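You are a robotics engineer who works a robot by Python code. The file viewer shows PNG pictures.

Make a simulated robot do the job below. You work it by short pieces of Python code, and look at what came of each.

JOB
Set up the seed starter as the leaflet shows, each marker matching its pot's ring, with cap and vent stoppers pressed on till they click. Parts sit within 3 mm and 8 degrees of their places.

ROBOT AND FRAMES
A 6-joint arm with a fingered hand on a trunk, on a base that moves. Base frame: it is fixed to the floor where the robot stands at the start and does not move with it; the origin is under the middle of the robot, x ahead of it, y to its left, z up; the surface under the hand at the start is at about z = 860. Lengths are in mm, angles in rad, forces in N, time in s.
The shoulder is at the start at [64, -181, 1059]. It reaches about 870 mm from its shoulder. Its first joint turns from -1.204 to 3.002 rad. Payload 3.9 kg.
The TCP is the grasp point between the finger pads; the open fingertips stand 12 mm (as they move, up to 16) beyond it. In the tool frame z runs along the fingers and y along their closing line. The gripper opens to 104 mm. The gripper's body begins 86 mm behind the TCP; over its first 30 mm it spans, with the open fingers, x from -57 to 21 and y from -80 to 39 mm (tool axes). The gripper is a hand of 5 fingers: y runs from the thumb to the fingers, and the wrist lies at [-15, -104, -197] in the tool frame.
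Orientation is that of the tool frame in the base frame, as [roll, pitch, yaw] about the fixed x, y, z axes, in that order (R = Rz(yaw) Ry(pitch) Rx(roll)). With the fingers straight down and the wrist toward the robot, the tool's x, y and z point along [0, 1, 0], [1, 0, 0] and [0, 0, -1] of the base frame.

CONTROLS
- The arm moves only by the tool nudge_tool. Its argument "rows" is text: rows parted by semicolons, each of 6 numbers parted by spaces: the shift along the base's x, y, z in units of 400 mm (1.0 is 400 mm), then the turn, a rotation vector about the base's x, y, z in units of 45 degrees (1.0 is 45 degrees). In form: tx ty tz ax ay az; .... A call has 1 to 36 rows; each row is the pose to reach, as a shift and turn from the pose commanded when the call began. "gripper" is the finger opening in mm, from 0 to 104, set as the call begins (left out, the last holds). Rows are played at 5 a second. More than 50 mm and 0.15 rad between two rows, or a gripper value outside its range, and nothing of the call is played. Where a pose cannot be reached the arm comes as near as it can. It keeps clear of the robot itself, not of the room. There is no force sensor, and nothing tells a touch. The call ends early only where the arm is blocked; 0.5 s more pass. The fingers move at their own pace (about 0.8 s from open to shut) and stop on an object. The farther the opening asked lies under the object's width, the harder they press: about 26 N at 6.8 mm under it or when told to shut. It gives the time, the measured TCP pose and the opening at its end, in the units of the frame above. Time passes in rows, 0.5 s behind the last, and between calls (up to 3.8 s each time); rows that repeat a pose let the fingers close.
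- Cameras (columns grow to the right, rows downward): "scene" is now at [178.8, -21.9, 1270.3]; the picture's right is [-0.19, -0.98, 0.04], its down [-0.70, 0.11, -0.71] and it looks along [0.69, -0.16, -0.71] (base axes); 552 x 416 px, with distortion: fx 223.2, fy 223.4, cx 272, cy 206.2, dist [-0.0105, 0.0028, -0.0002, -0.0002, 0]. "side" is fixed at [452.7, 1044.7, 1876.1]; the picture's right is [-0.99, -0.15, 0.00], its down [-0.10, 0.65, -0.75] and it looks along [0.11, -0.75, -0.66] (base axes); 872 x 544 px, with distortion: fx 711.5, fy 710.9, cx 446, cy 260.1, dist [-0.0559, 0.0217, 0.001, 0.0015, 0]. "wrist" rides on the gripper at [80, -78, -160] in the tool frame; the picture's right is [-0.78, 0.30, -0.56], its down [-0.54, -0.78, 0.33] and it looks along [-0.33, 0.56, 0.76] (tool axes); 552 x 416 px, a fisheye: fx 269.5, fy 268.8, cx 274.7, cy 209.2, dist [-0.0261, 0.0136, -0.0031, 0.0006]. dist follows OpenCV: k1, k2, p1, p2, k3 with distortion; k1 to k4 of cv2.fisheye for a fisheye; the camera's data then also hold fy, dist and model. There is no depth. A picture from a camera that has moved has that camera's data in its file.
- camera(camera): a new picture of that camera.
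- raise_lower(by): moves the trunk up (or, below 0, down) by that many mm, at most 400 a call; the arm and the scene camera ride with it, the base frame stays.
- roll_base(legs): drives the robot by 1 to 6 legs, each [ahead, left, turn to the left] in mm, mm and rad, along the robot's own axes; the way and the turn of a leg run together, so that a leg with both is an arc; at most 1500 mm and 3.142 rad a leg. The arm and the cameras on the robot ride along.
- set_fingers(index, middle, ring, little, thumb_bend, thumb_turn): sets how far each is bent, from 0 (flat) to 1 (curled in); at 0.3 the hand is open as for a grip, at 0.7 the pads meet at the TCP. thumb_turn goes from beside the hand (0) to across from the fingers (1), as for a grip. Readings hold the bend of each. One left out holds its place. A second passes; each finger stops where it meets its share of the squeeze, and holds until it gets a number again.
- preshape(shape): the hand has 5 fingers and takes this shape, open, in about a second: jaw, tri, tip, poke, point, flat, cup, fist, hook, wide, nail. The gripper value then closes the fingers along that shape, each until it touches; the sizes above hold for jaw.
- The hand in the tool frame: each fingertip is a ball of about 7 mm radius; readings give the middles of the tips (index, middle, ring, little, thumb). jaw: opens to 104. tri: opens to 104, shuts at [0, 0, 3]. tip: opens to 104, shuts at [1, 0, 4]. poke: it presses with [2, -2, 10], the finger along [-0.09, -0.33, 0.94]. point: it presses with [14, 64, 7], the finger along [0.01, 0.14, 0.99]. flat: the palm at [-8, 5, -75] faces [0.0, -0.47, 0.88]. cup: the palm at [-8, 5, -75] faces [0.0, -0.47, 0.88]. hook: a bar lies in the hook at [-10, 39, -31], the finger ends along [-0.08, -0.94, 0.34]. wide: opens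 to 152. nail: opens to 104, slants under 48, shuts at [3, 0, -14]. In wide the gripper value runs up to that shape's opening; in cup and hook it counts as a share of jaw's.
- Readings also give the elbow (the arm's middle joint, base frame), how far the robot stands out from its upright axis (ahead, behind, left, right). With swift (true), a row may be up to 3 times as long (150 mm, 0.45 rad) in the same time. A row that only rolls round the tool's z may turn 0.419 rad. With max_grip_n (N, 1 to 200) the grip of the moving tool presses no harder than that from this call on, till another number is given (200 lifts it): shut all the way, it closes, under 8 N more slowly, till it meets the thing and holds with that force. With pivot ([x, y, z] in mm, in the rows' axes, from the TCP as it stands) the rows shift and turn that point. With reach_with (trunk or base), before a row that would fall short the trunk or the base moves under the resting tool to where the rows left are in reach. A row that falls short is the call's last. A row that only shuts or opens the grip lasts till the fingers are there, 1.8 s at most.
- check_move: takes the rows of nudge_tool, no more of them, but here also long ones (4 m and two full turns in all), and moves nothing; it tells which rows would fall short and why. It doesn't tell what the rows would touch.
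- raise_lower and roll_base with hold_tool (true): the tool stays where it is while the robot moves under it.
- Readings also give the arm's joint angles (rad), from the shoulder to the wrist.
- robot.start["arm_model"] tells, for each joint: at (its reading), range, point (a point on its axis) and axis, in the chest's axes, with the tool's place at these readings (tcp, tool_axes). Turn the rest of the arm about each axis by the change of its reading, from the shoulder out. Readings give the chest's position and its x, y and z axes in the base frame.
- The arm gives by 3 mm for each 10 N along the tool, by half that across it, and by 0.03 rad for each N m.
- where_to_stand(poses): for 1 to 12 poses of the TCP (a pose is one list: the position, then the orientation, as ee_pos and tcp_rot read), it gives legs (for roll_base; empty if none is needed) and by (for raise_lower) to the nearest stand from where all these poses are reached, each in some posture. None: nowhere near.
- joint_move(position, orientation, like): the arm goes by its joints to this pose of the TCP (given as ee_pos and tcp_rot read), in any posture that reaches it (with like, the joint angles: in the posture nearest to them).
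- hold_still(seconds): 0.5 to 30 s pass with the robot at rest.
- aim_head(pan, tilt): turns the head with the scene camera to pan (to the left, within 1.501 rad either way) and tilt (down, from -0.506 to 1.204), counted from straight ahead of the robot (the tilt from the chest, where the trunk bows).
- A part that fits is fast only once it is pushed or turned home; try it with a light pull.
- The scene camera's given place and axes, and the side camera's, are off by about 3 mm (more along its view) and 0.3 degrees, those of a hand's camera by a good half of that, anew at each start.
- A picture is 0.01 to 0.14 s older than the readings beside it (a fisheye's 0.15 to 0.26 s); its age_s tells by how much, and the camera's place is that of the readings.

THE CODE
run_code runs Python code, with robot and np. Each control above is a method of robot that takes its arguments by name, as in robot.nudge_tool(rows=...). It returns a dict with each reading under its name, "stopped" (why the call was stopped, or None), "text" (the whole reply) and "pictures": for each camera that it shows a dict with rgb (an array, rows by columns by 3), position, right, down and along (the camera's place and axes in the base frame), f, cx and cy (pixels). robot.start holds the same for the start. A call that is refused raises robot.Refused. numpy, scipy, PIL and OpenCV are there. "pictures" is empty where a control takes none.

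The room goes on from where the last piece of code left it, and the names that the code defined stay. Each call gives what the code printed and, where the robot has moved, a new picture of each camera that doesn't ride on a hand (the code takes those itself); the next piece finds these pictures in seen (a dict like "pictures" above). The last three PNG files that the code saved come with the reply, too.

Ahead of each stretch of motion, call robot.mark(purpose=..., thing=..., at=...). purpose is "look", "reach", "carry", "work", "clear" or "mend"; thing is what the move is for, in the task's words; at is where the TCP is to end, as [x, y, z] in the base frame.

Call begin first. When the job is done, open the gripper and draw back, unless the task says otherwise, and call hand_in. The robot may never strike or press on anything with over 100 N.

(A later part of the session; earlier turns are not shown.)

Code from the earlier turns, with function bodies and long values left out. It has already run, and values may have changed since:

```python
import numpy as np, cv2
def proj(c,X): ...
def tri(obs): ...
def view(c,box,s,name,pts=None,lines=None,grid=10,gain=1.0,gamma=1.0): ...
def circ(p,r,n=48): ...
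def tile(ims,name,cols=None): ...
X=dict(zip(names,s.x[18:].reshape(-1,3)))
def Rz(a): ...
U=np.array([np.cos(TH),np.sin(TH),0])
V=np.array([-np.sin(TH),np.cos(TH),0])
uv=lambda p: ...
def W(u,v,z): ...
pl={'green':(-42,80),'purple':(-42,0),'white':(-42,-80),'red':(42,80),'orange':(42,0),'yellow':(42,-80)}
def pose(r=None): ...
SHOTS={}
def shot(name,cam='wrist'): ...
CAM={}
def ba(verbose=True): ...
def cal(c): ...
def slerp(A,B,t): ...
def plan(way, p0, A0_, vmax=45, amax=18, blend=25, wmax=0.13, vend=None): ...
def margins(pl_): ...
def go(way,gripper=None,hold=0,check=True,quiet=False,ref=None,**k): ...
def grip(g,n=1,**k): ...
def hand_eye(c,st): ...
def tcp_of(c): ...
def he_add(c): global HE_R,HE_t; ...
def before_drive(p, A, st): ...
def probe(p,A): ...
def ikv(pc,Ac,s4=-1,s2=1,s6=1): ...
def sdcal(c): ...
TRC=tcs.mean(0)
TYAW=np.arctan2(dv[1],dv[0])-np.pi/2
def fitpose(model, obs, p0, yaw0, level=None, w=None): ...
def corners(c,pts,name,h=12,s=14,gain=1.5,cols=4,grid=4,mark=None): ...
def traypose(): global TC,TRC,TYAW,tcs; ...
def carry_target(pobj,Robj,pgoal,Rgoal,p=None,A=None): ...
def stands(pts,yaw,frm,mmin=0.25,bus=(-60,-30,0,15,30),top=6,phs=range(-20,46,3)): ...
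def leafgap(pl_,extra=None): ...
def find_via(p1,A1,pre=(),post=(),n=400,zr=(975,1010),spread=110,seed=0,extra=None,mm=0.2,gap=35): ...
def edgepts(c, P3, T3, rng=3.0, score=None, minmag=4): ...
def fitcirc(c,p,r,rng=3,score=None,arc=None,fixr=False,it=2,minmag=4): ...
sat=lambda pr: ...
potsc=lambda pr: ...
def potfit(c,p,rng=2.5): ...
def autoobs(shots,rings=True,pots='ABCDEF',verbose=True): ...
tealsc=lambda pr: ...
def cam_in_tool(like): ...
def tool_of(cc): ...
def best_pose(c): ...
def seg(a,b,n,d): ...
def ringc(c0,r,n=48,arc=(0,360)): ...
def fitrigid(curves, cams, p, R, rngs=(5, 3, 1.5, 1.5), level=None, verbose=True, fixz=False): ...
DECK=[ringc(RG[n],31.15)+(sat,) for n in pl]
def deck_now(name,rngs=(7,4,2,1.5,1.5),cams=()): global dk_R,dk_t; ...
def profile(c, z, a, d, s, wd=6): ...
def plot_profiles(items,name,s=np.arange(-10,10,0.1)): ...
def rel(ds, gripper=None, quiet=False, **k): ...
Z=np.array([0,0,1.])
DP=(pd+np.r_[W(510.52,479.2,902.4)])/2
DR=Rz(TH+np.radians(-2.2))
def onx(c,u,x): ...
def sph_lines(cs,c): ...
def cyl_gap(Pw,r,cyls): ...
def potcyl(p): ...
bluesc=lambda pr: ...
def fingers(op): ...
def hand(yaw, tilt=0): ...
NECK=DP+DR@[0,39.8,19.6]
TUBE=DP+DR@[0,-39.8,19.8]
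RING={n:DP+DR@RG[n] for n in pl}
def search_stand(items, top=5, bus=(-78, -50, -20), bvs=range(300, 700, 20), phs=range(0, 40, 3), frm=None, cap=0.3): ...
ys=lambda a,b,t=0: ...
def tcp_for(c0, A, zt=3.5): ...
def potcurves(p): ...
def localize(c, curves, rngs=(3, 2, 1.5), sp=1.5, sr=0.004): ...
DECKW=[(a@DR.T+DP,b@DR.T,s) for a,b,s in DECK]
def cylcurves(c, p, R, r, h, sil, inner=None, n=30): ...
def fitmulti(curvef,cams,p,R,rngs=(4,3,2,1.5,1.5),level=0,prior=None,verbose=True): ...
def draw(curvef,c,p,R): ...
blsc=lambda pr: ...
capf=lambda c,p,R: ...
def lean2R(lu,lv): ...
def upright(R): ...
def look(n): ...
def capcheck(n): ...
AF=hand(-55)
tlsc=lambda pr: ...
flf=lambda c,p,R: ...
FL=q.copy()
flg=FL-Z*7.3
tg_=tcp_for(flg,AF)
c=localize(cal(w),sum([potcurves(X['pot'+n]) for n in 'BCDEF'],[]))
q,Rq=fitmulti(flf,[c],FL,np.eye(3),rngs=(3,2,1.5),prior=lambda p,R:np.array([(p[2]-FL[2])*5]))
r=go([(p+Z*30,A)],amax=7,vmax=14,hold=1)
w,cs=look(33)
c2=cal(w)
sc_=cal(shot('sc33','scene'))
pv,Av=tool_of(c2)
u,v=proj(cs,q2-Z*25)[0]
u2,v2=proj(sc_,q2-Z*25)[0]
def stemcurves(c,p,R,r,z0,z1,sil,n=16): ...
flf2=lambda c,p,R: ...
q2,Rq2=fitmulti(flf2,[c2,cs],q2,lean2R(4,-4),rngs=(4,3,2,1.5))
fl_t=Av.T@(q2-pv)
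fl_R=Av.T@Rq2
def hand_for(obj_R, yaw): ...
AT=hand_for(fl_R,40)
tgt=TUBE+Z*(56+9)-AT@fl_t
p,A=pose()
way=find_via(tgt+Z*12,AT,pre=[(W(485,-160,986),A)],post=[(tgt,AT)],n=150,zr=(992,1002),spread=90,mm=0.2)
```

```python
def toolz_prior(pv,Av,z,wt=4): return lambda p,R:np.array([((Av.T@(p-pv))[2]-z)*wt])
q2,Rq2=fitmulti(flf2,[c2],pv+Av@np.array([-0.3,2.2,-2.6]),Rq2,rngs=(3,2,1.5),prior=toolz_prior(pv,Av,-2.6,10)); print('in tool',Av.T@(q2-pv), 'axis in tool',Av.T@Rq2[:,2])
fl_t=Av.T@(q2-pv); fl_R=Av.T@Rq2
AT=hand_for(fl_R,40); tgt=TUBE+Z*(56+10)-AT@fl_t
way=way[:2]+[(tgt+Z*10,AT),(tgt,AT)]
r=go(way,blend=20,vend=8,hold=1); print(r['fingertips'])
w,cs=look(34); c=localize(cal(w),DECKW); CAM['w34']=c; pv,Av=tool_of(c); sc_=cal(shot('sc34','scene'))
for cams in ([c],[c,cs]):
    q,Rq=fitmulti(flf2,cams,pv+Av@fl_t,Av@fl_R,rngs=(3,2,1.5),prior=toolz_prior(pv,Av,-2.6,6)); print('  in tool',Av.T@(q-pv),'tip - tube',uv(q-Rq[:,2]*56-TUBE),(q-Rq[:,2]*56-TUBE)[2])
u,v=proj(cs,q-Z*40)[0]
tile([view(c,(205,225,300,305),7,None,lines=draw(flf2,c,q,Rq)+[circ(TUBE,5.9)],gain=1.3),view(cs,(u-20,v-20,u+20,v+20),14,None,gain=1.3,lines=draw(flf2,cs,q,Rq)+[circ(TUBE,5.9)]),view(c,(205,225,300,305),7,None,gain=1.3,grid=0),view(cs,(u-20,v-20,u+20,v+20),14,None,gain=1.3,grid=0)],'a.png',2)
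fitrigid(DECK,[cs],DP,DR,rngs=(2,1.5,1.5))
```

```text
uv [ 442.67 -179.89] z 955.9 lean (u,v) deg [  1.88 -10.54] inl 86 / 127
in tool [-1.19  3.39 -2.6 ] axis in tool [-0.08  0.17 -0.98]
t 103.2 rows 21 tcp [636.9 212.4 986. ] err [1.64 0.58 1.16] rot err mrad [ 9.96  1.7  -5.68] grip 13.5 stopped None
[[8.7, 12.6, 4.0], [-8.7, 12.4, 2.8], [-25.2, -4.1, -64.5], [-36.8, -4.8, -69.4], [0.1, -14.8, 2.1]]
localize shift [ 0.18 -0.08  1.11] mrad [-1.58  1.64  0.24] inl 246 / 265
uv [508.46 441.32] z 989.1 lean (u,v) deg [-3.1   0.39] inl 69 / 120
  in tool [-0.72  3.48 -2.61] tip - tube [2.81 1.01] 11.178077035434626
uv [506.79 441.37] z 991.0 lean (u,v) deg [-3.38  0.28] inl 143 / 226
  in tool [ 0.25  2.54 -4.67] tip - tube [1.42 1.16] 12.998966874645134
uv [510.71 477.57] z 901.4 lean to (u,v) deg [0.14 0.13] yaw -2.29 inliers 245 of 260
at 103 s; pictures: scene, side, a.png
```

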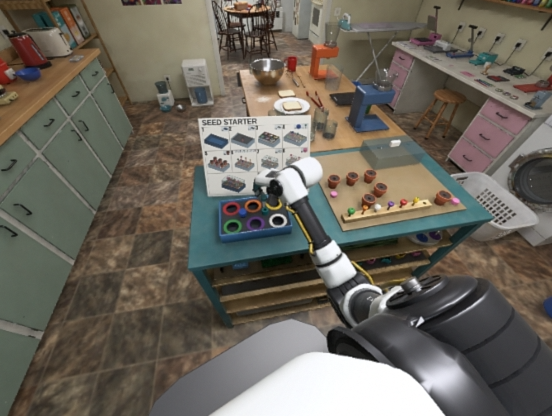

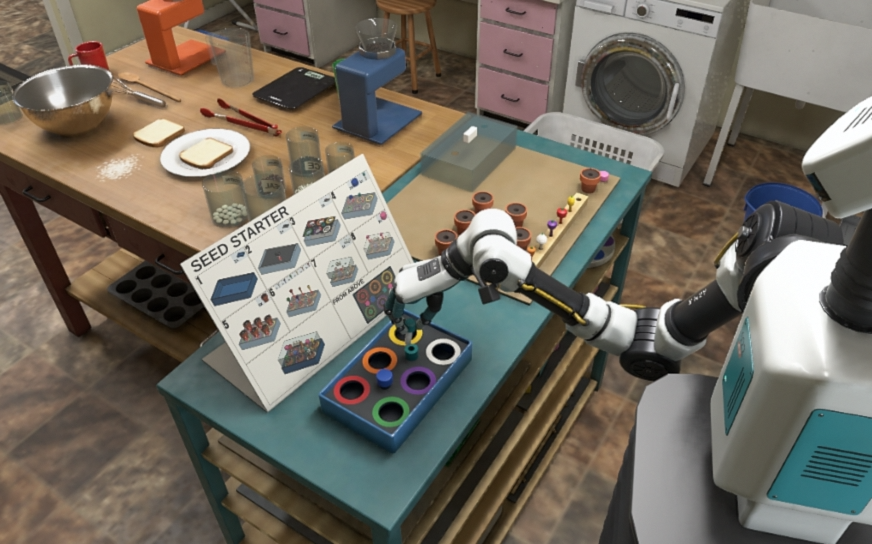

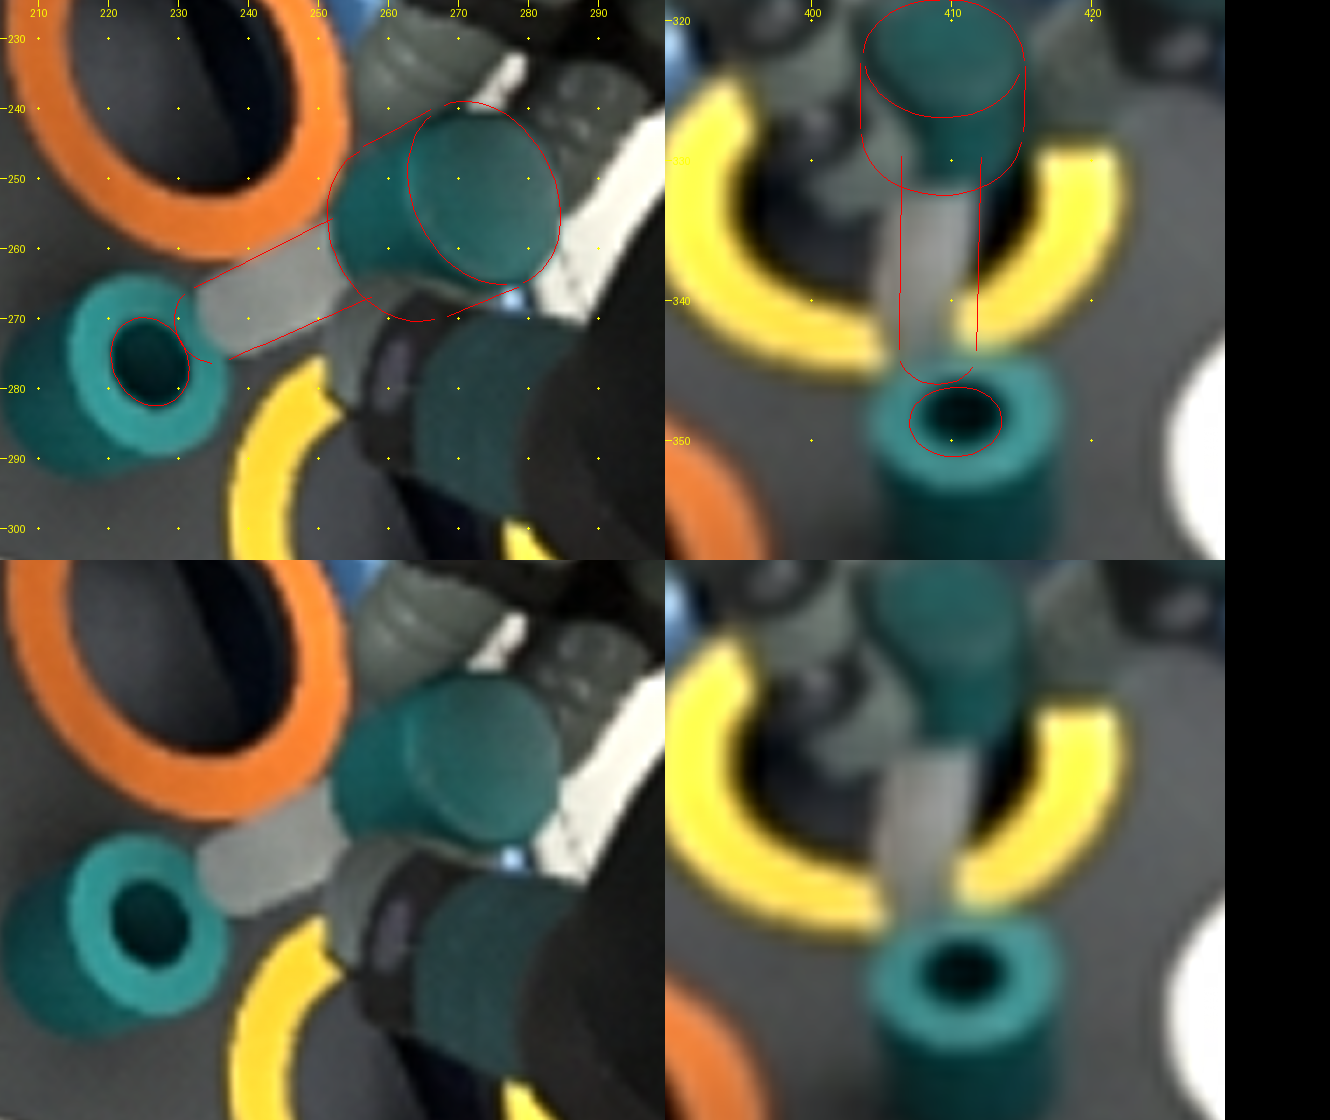

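```python
grey=lambda pr:pr.min(-1)
flf2=lambda c,p,R:flf(c,p,R)+stemcurves(c,p,R,4.9,-24 if c['model']=='fisheye' else -22,-LF,grey)*2
def shift_cam(cs):
    p,R=fitrigid(DECK,[cs],DP,DR,rngs=(2,1.5,1.5),level=3000,fixz=True,verbose=False); d=dict(cs); d['position']=cs['position']-(p-DP); return d
cs=shift_cam(sdcal(SHOTS['sd34']))
tip,e=tri([(c,np.array((237.3,269.3))),(cs,np.array((407.2,342.6)))]); print('tip',uv(tip-TUBE),(tip-TUBE)[2],e)
for LF in (54,56,58):
    q,Rq=fitmulti(flf2,[c,cs],pv+Av@fl_t,lean2R(-7,0),rngs=(3,2,1.5),prior=toolz_prior(pv,Av,-2.6,3)); print(LF,'  in tool',Av.T@(q-pv),'tip - tube',uv(q-Rq[:,2]*LF-TUBE),(q-Rq[:,2]*LF-TUBE)[2])
LF=56; q,Rq=fitmulti(flf2,[c,cs],pv+Av@fl_t,lean2R(-7,0),rngs=(3,2,1.5),prior=toolz_prior(pv,Av,-2.6,3))
tile([view(c,(205,225,300,305),7,None,lines=draw(flf2,c,q,Rq)+[circ(TUBE,5.9)],gain=1.3),view(cs,(u-20,v-22,u+20,v+18),14,None,gain=1.3,lines=draw(flf2,cs,q,Rq)+[circ(TUBE,5.9)])],'a.png',2)
```

```text
tip [5.95 1.39] 12.031314087992882 [ 0.09 -0.02  0.1   0.16]
uv [507.84 441.47] z 989.6 lean (u,v) deg [-5.91  0.15] inl 190 / 300
54   in tool [-0.24  3.17 -3.14] tip - tube [4.73 1.4 ] 13.818327861993566
uv [507.7  441.56] z 989.7 lean (u,v) deg [-7.21  0.12] inl 201 / 297
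56   in tool [-0.09  3.14 -3.27] tip - tube [6.06 1.51] 12.091495831441762
uv [508.04 441.15] z 989.1 lean (u,v) deg [-8.38 -0.44] inl 191 / 304
58   in tool [-0.58  3.04 -2.64] tip - tube [7.84 1.66] 9.667886079654409
uv [507.7  441.56] z 989.7 lean (u,v) deg [-7.21  0.12] inl 201 / 297
at 103 s; pictures: a.png
```

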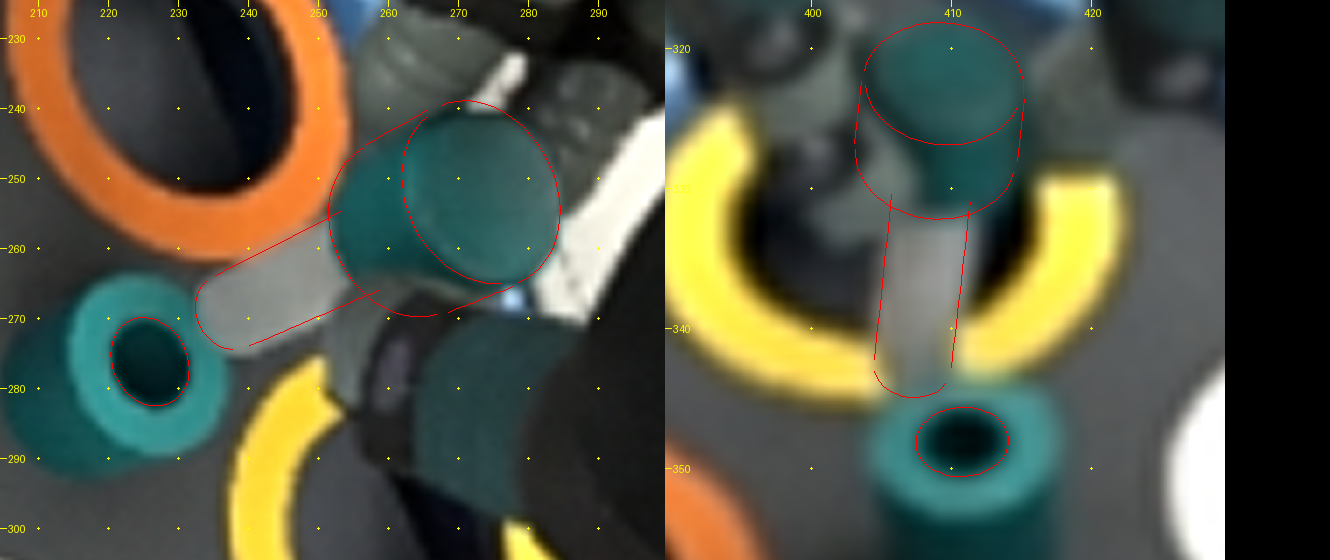

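```python
fl_t=Av.T@(q-pv); fl_R=Av.T@Rq
pt,At=carry_target(q,Rq,TUBE+Z*58.8,upright(Rq),pv,Av)
r=go([(pt,At)],ref=(pv,Av),amax=12,hold=2)
def floatcheck(n):
    global fl_t,fl_R
    w,cs=look(n); c=localize(cal(w),DECKW); CAM['w%d'%n]=c; pv,Av=tool_of(c); cs=shift_cam(cs)
    q,Rq=fitmulti(flf2,[c,cs],pv+Av@fl_t,Av@fl_R,rngs=(3,2,1.5),prior=toolz_prior(pv,Av,-3,3)); print('  in tool',Av.T@(q-pv),'tip - tube',uv(q-Rq[:,2]*56-TUBE),(q-Rq[:,2]*56-TUBE)[2])
    u,v=proj(cs,TUBE+Z*20)[0]
    tile([view(c,(205,225,300,305),7,None,lines=draw(flf2,c,q,Rq)+[circ(TUBE,5.9)],gain=1.3),view(cs,(u-20,v-22,u+20,v+18),14,None,gain=1.3,lines=draw(flf2,cs,q,Rq)+[circ(TUBE,5.9)]),view(c,(205,225,300,305),7,None,gain=1.3,grid=0),view(cs,(u-20,v-22,u+20,v+18),14,None,gain=1.3,grid=0)],'a.png',2)
    return q,Rq
q,Rq=floatcheck(35)
```

```text
t 105.3 rows 6 tcp [634.4 208.8 976.5] err [-1.11 -2.26 -0.86] rot err mrad [-7.17  1.68  1.57] grip 13.1 stopped None
localize shift [0.06 2.42 1.32] mrad [-1.6   2.17 -0.81] inl 234 / 252
uv [507.24 438.6 ] z 981.9 lean (u,v) deg [-1.27 -0.65] inl 219 / 329
  in tool [-0.11  1.73 -4.41] tip - tube [-0.21 -0.69] 3.859916379369338
at 105 s; pictures: scene, side, a.png
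```

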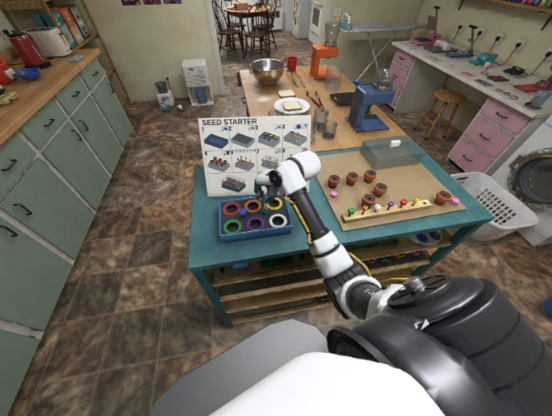

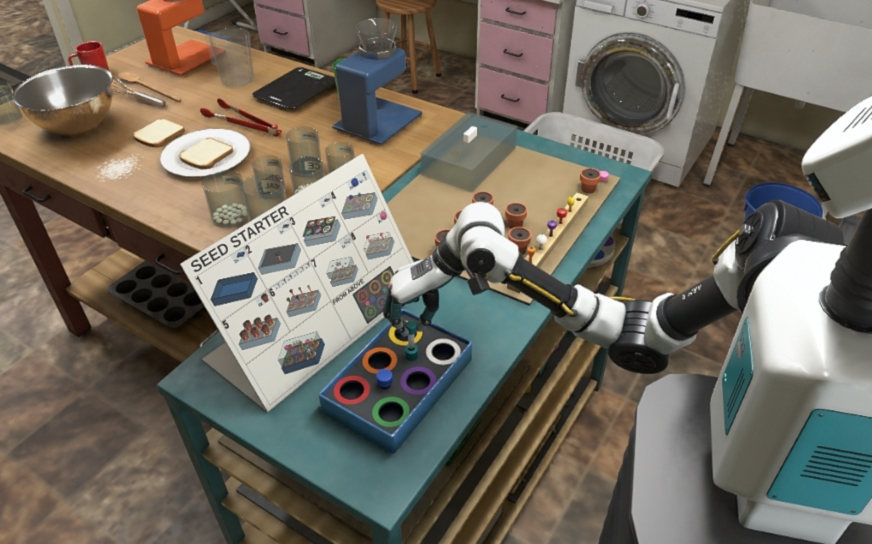

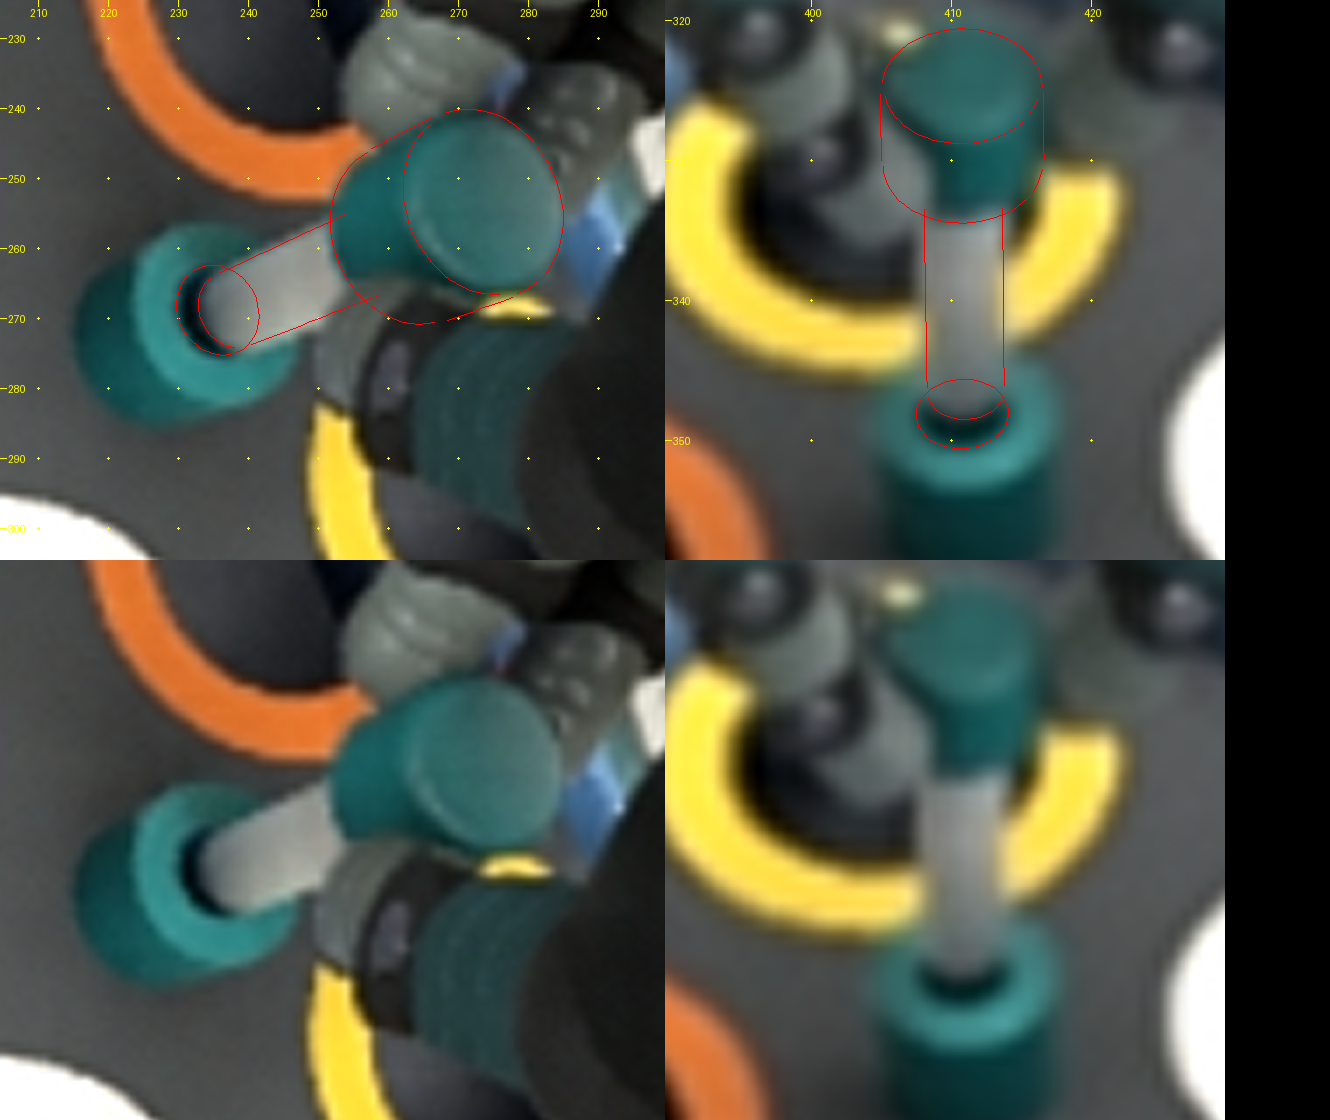

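```python
sft=U*0.3+V*0.6
r=rel([sft-Z*1,sft-Z*4,sft-Z*7,sft-Z*10,sft-Z*10])
q,Rq=floatcheck(36)
```

```text
t 106.7 moved uv [1.93 0.04] dz -7.2 z 969.3 grip 13.1 None
localize shift [0.47 1.01 1.05] mrad [-1.84  1.92 -0.42] inl 232 / 253
uv [507.6  437.15] z 981.3 lean (u,v) deg [-2.27 -0.13] inl 201 / 293
  in tool [ 0.3   0.69 -9.95] tip - tube [ 1.14 -2.66] 3.3212859857902686
at 107 s; pictures: scene, side, a.png
```

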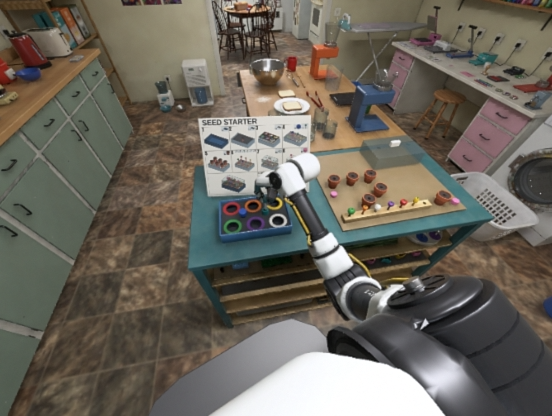

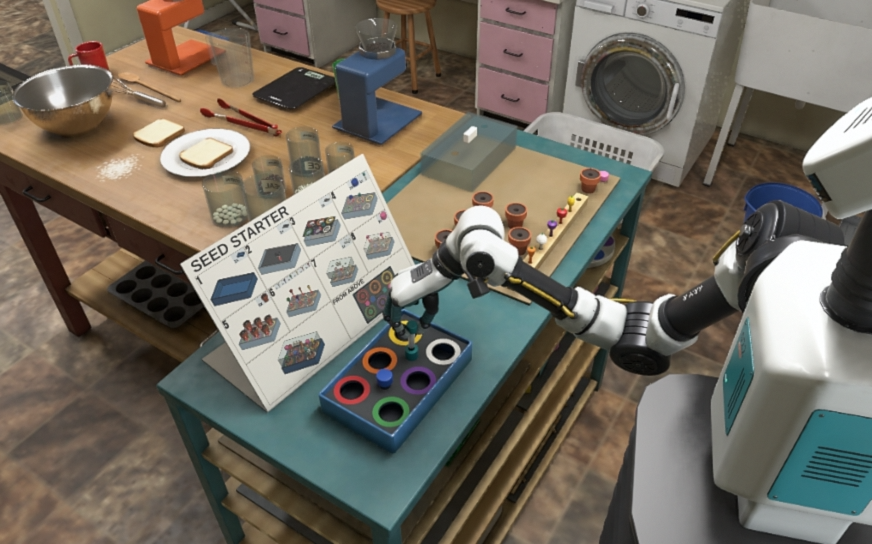

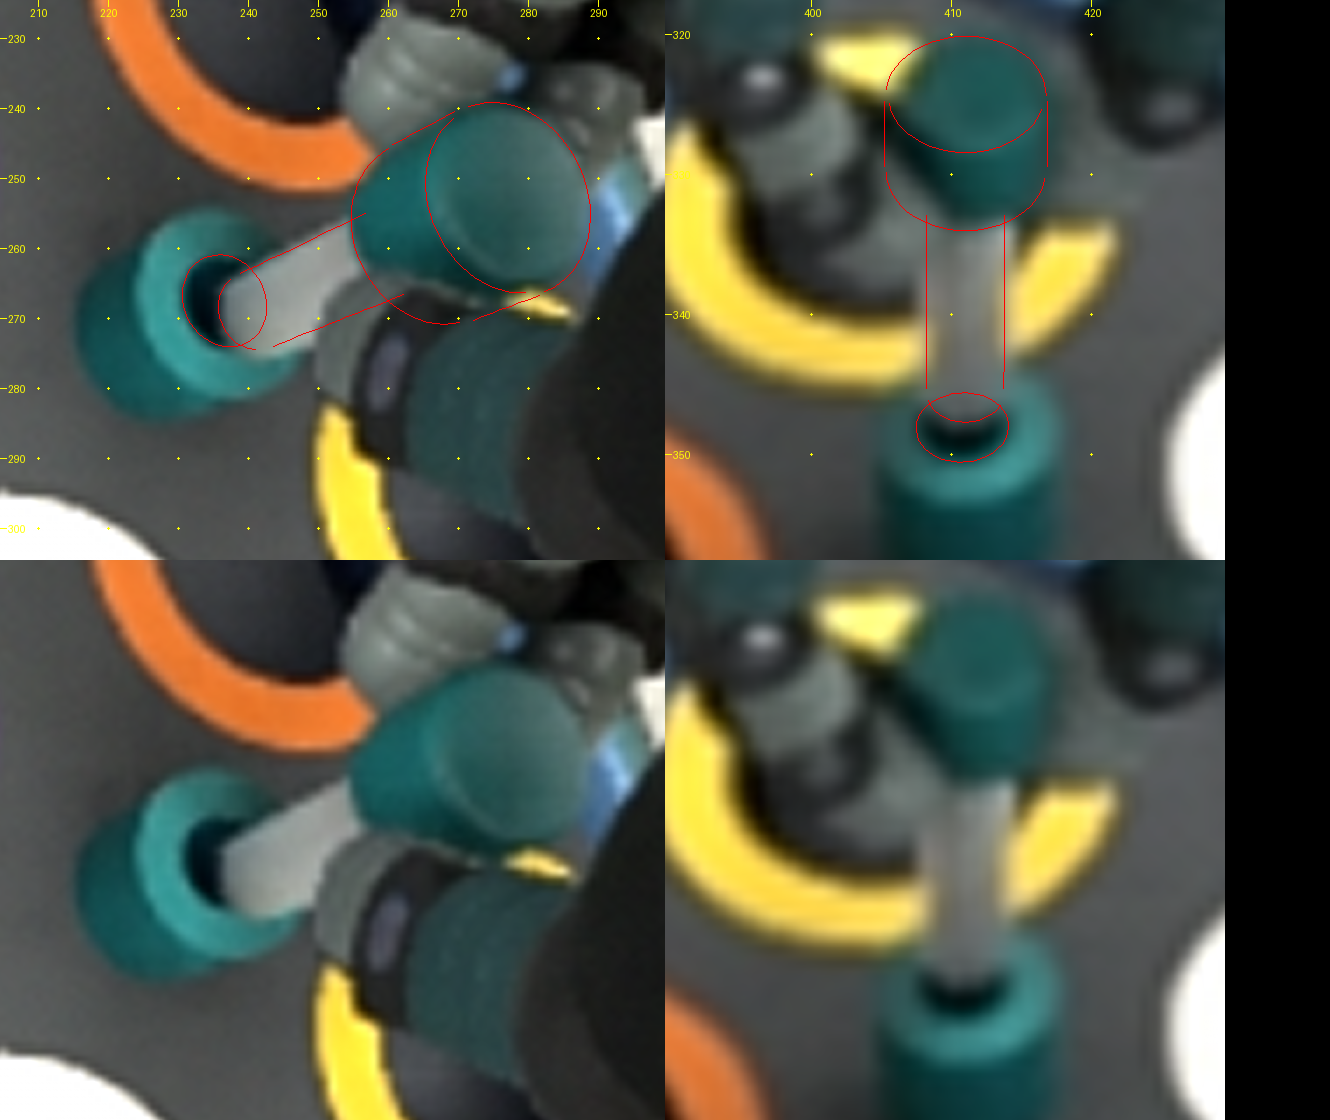

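```python
robot.mark(purpose='mend',thing='teal float',at=[float(v) for v in TUBE+Z*50])
fl_t=np.array([0.2,1.2,-7.5])
sft=U*-1.2+V*2.6
r=rel([Z*5,Z*5.5+sft,Z*5.5+sft,Z*5.5+sft]); print(r['fingertips'])
def floatcheck(n,zt=-7):
    global fl_t,fl_R
    w,cs=look(n); c=localize(cal(w),DECKW); CAM['w%d'%n]=c; pv,Av=tool_of(c); cs=shift_cam(cs); print('tool',uv(pv),pv[2])
    q,Rq=fitmulti(flf2,[c,cs],pv+Av@fl_t,Av@fl_R,rngs=(3,2,1.5),prior=toolz_prior(pv,Av,zt,1)); print('  in tool',Av.T@(q-pv),'tip - tube',uv(q-Rq[:,2]*56-TUBE),(q-Rq[:,2]*56-TUBE)[2])
    u,v=proj(cs,TUBE+Z*20)[0]
    tile([view(c,(205,225,300,305),7,None,lines=draw(flf2,c,q,Rq)+[circ(TUBE,5.9)],gain=1.3),view(cs,(u-20,v-22,u+20,v+18),14,None,gain=1.3,lines=draw(flf2,cs,q,Rq)+[circ(TUBE,5.9)]),view(c,(220,250,260,285),16,None,gain=1.5,grid=0),view(cs,(u-10,v-3,u+10,v+17),28,None,gain=1.5,grid=0)],'a.png',2)
    return q,Rq
q,Rq=floatcheck(37)
print([ (n,uv(tool_of(CAM[n])[0]),tool_of(CAM[n])[0][2]) for n in ('w35','w36','w37')])
```

```text
t 107.6 moved uv [-2.86  2.71] dz 1.8 z 971.1 grip 12.4 None
[[9.4, 11.4, 3.2], [-8.6, 13.5, 3.9], [-25.2, -4.1, -64.5], [-36.8, -4.8, -69.4], [0.0, -13.3, 2.8]]
localize shift [1.16 0.44 0.92] mrad [-1.37  1.73 -0.93] inl 229 / 250
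tool [506.79 439.48] 971.8933951320474
uv [508.1  439.18] z 981.4 lean (u,v) deg [ 0.33 -0.99] inl 193 / 302
  in tool [-1.03  1.48 -9.44] tip - tube [-0.91  0.21] 3.3672554399413457
[('w35', array([506.06, 437.77]), np.float64(977.3564752611637)), ('w36', array([507.81, 436.95]), np.float64(971.3620857825285)), ('w37', array([506.79, 439.48]), np.float64(971.8933951320474))]
at 108 s; pictures: scene, side, a.png
```

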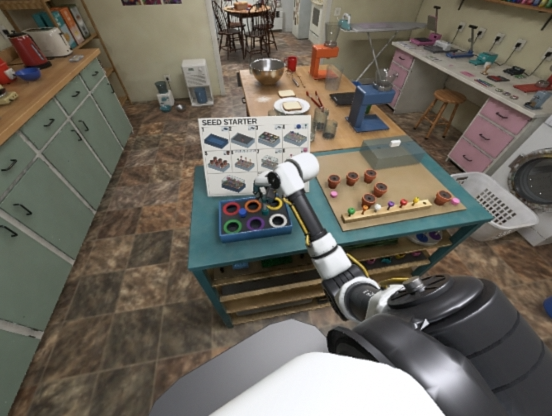

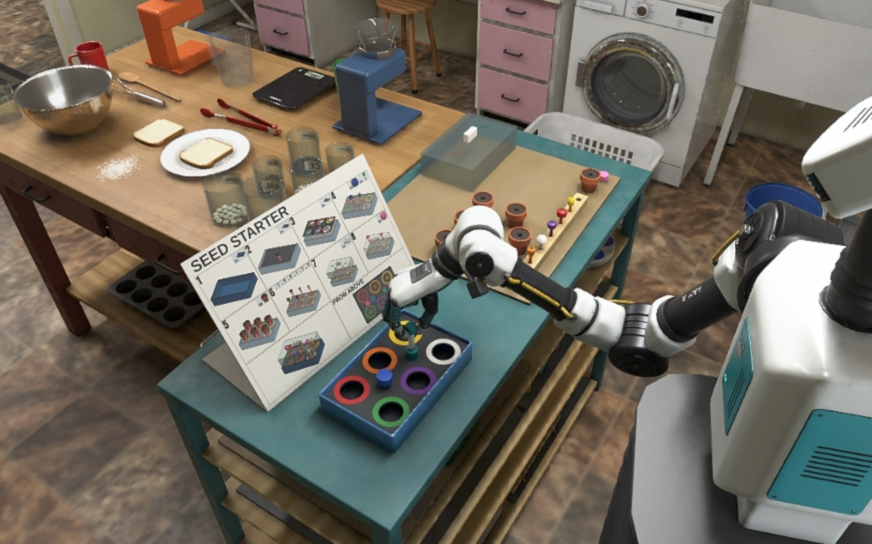

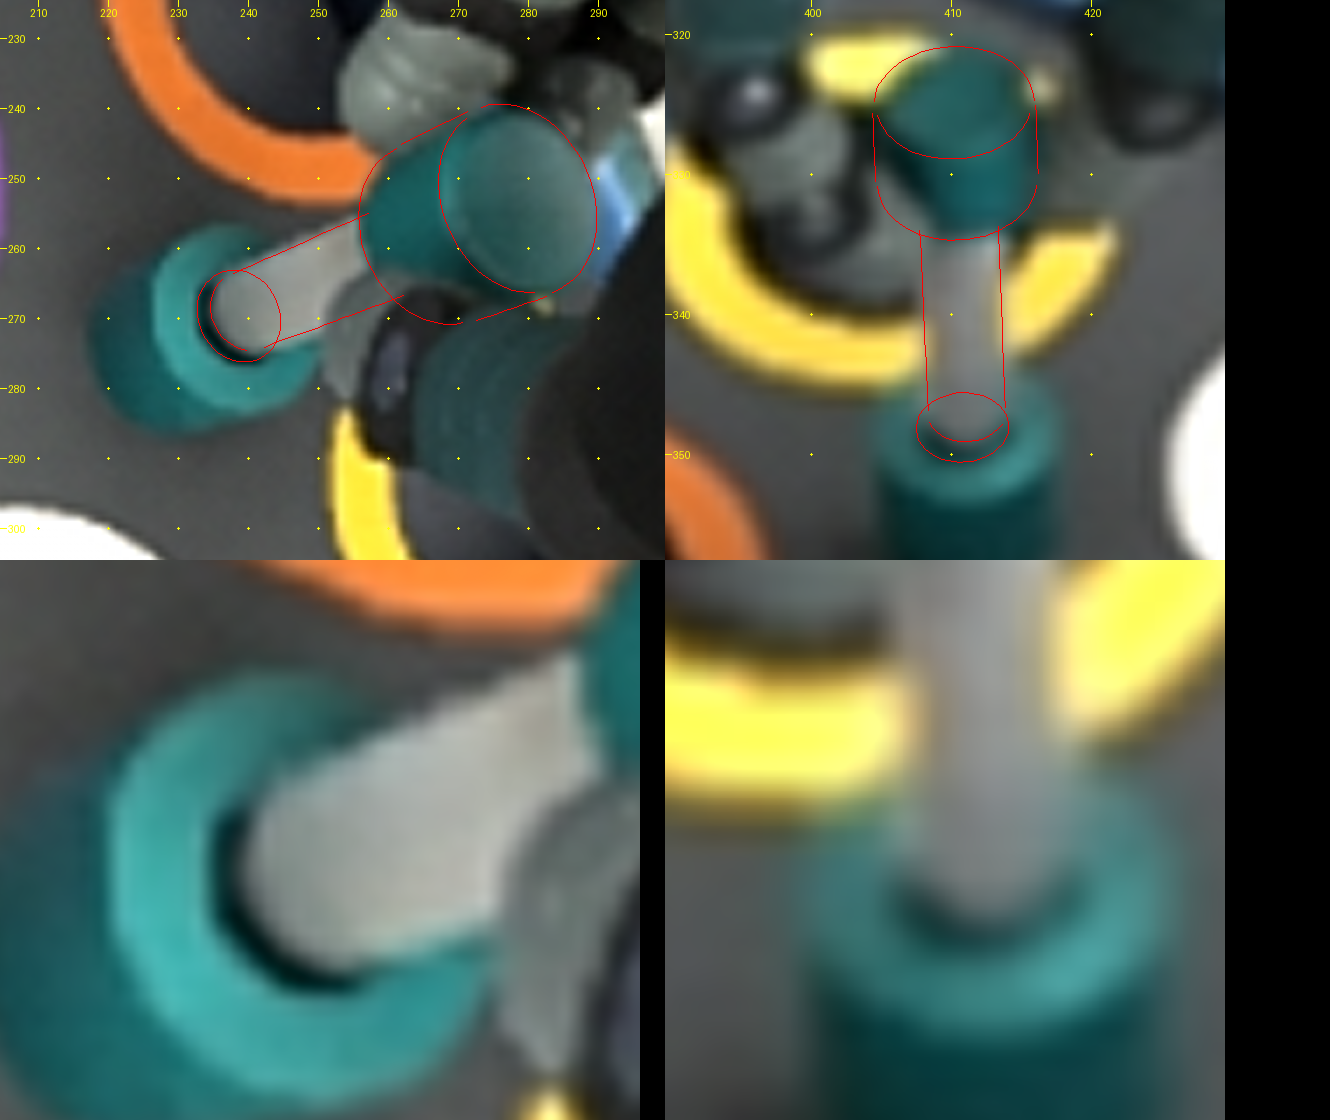

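```python
fl_t=Av.T@(q-pv) if False else np.array([-1,1.4,-9])
sft=U*0.0+V*0.4
r=rel([sft-Z*1.5,sft-Z*3.5,sft-Z*5,sft-Z*5]); print(r['fingertips'])
q,Rq=floatcheck(38,-9)
```

```text
t 108.6 moved uv [1.77 0.95] dz -3.1 z 968.0 grip 11.8 None
[[7.6, 11.2, 3.3], [-8.6, 13.5, 3.9], [-25.2, -4.1, -64.5], [-36.8, -4.8, -69.4], [0.0, -13.3, 2.8]]
localize shift [0.65 1.22 1.03] mrad [-1.82  3.33 -0.94] inl 228 / 250
tool [505.97 440.33] 967.9482249358496
uv [508.62 440.36] z 975.5 lean (u,v) deg [-1.1   0.28] inl 178 / 274
  in tool [-1.64  2.58 -7.44] tip - tube [1.01 0.15] -2.4992320139587036
at 109 s; pictures: scene, side, a.png
```

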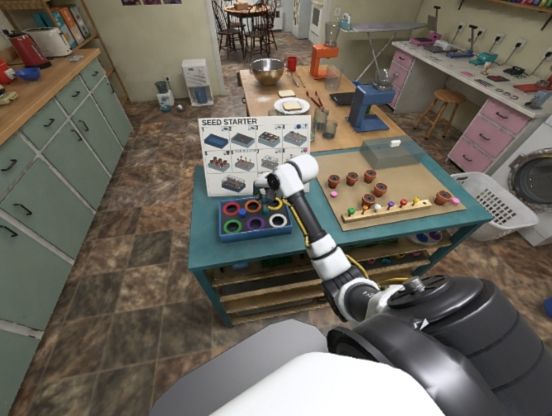

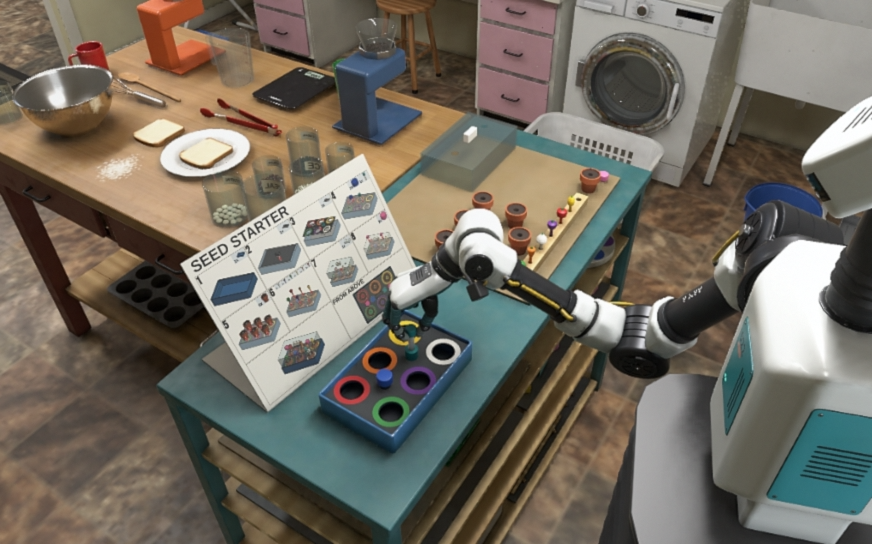

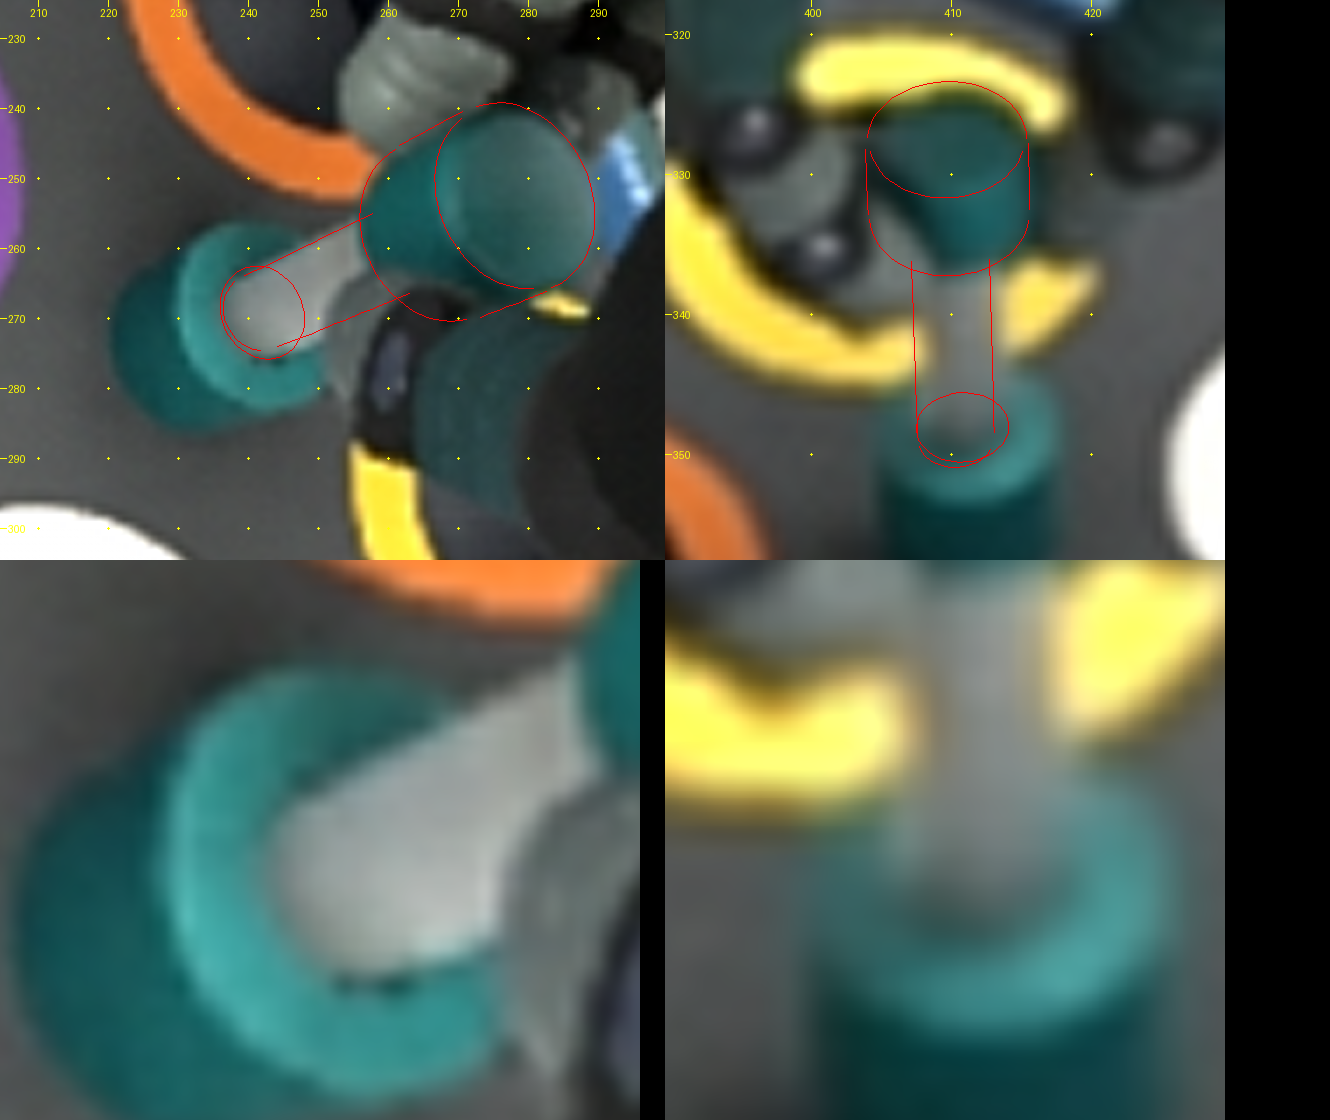

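```python
robot.mark(purpose='carry',thing='teal float',at=[float(v) for v in TUBE+Z*13])
r=rel([-Z*k for k in (4,10,16,22,27,31,33,33)]); print(r['fingertips'])
w,cs=look(39); c=localize(cal(w),DECKW); CAM['w39']=c; pv,Av=tool_of(c); cs=shift_cam(cs); print('tool',uv(pv),pv[2])
q,Rq=fitmulti(flf,[c,cs],pv+Av@np.array([-1.2,1.8,-8.5]),np.eye(3),rngs=(3,2,1.5),level=20); print('in tool',Av.T@(q-pv))
u,v=proj(cs,TUBE+Z*10)[0]
tile([view(c,(225,225,305,305),7,None,lines=draw(flf,c,q,Rq),gain=1.5),view(cs,(u-20,v-22,u+20,v+18),14,None,gain=1.5,lines=draw(flf,cs,q,Rq))],'a.png',2)
```

```text
t 110.4 moved uv [-0.15  0.37] dz -35.0 z 933.0 grip 13.3 None
[[7.6, 11.2, 3.3], [-9.0, 12.8, 3.0], [-25.2, -4.1, -64.5], [-36.8, -4.8, -69.4], [0.2, -14.3, 2.0]]
localize shift [0.81 0.88 1.94] mrad [-2.3   3.76 -0.79] inl 213 / 234
tool [506.09 440.66] 935.1585370977538
uv [507.88 440.53] z 943.3 lean (u,v) deg [-2.47  4.43] inl 120 / 157
in tool [-1.22  1.87 -8.  ]
at 110 s; pictures: scene, side, a.png
```

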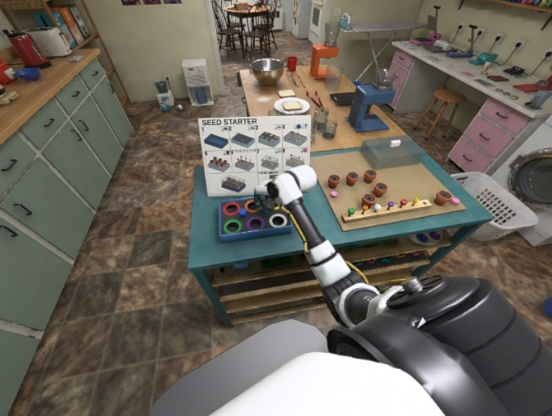

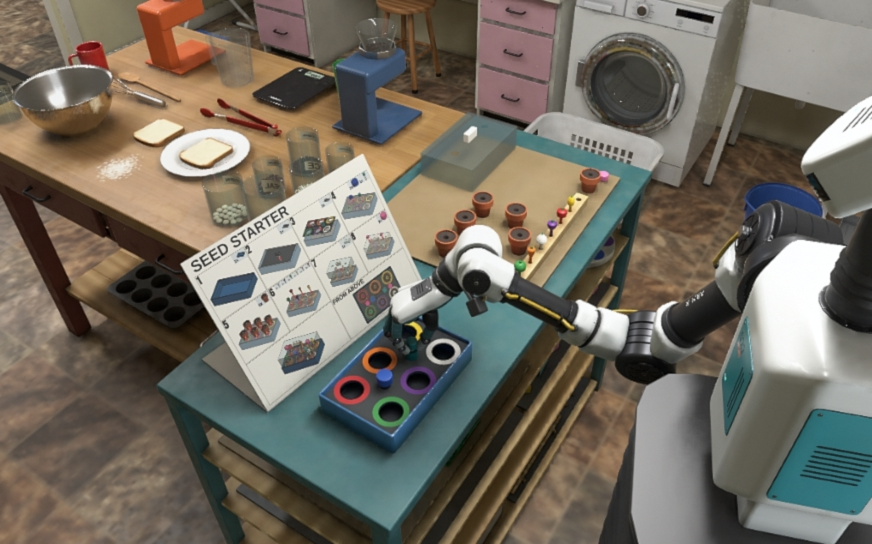

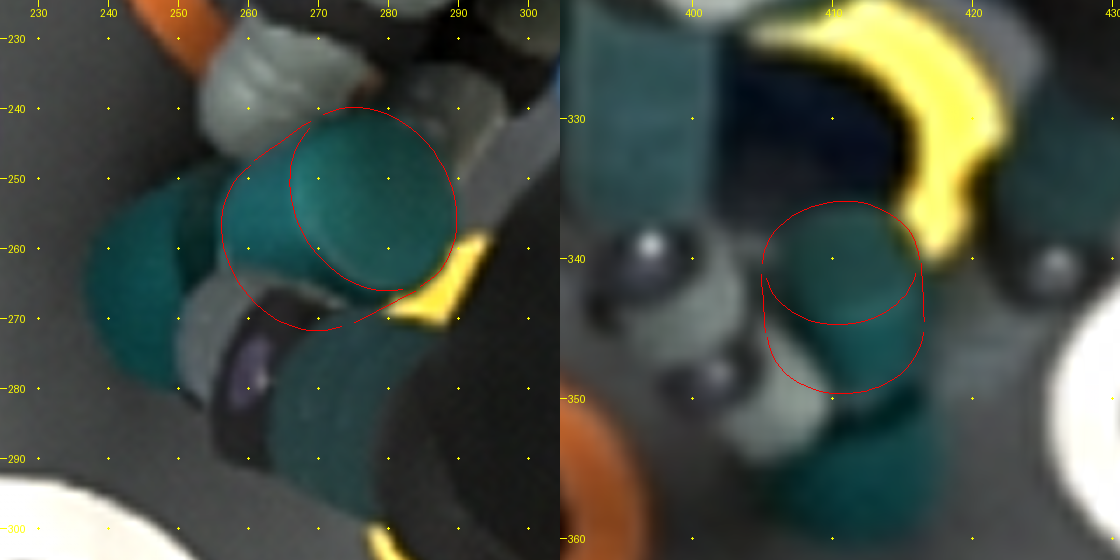

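```python
p,A=pose()
robot.mark(purpose='clear',thing='teal float',at=[float(p[0]),float(p[1]),980])
grip(36)
def wall_gap(Pw,r):
    Q=(Pw-TRC)@Rz(TYAW); du=np.abs(Q[:,0])-74; dv=np.abs(Q[:,1])-119; dz=Pw[:,2]-911.5
    dh=np.maximum(-np.maximum(du,dv),0); return (np.where(dz>0,np.hypot(dh,dz),dh)-r).min()
FIX=[(NECK,14,902,928.5),(TUBE,12,902,922),(TUBE,10.2,922,937)]
YS=np.arange(-90,136,5)
def place_clear(n,others,op=53,zt=912,ys_=YS):
    F=fingers(op); cy=FIX+[(RING[k],24.4,902,919.2) for k in others]; out=[]
    for y in ys_:
        Pw=(F[:,:3]-[0,0,3.5])@hand(y).T+np.r_[RING[n][:2],zt]; out.append(min(cyl_gap(Pw,F[:,3],cy).min(),wall_gap(Pw,F[:,3])))
    return np.array(out)
print(' '*7,''.join('%4d'%y for y in YS[::2]))
for n in pl: print('%7s'%n,''.join('%4d'%round(g) if g>-0.5 else '   .' for g in place_clear(n,[k for k in pl if k!=n])[::2]))
for n in pl: print('%7s'%n,''.join('%4d'%round(g) if g>-0.5 else '   .' for g in place_clear(n,[])[::2]))
MK=[(X[n],13,880,934) for n in pl]
def pick_clear(n,left,op=58,ys_=YS):
    F=fingers(op); cy=MK+[(X['pot'+k],24.4,870,916.6) for k in left if k!=n]; out=[]
    for y in ys_:
        Pw=(F[:,:3]-[0,0,3.5])@hand(y).T+X['pot'+n]-Z*7; out.append(cyl_gap(Pw,F[:,3],cy).min())
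    return np.array(out)
for n in 'ABCDEF': print('%7s'%n,''.join('%4d'%round(g) if g>-0.5 else '   .' for g in pick_clear(n,'ABCDEF')[::2]))
```

```text
t 111.8 grip 37.2 tcp [635.0, 212.4, 932.7] tips [[8.9, 25.0, 4.2], [-9.0, 25.4, 4.1], [-25.1, -6.9, -54.8], [-36.4, -7.5, -61.8], [-0.2, -25.3, 3.3]] None
         -90 -80 -70 -60 -50 -40 -30 -20 -10   0  10  20  30  40  50  60  70  80  90 100 110 120 130
  green    .   .   .   .   .   .   .   .   .   .   .   .   .   .   .   .   .   .   .   .   .   .   .
 purple    5   4   .   .   .   .   .   .   .   .   .   .   .   .   .   .   .   5   5   4   3   .   .
  white    .   .   .   .   0   .   .   .   .   .   .   .   .   .   .   .   .   .   .   .   0   .   .
    red    .   .   .   0   .   .   .   .   .   .   .   .   .   .   .   .   .   .   .   .   .   .   .
 orange    5   4   4   .   .   .   .   .   .   .   .   .   .   .   .   2   7   9   5   2   .   .   .
 yellow    .   .   .   .   .   .   .   .   .   .   .   .   .   .   .   2   0   .   .   .   .   .   .
  green    .   .   .   .   .   .   .   .   .   .   .   .   .   .   .   .   .   .   .   .   .   .   .
 purple   11   4   .   .   .   .   .   .   .   .   .   .   .   .   .   .   .   5  13   8   3   .   .
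  white    .   .   .   .   0   .   .   .   .   .   .   .   .   .   .   .   .   .   .   .   0   .   .
    red    .   .   .   0   .   .   .   .   .   .   .   .   .   .   .   .   .   .   .   .   .   .   .
 orange   12  10   4   .   .   .   .   .   .   .   .   .   .   .   .   2   7  13   8   2   .   .   .
 yellow    .   .   .   .   .   .   .   .   .   .   .   .   .   .   .   2   0   .   .   .   .   .   .
      A    5   3   5   9  15  22  30  34  36  38  39  40  38  31  24  18  13   9   8   9  13  18  24
      B    5   4   5   9  15  23  31  34  36  38  39  36  29  23  17  12   9   9   5   3   5   9  15
      C    8  10  13  18  24  27  21  16  12  11  12  16  21  23  17  12   9   9   5   4   5   9  15
      D   25  20  17  15  16  19  15  12  12   8   6   8  12  18  25  33  30  24  19  16  15  12  10
      E   11  12  10   4   1   0   4   1   .   .   .   .   .   3  10  12  16  21  15   8   1   .   .
      F   65  66  68  72  77  84  91  98 106 108 101  93  84  76  70  64  61  59  55  52  53  57  63
at 112 s; pictures: scene, side
```

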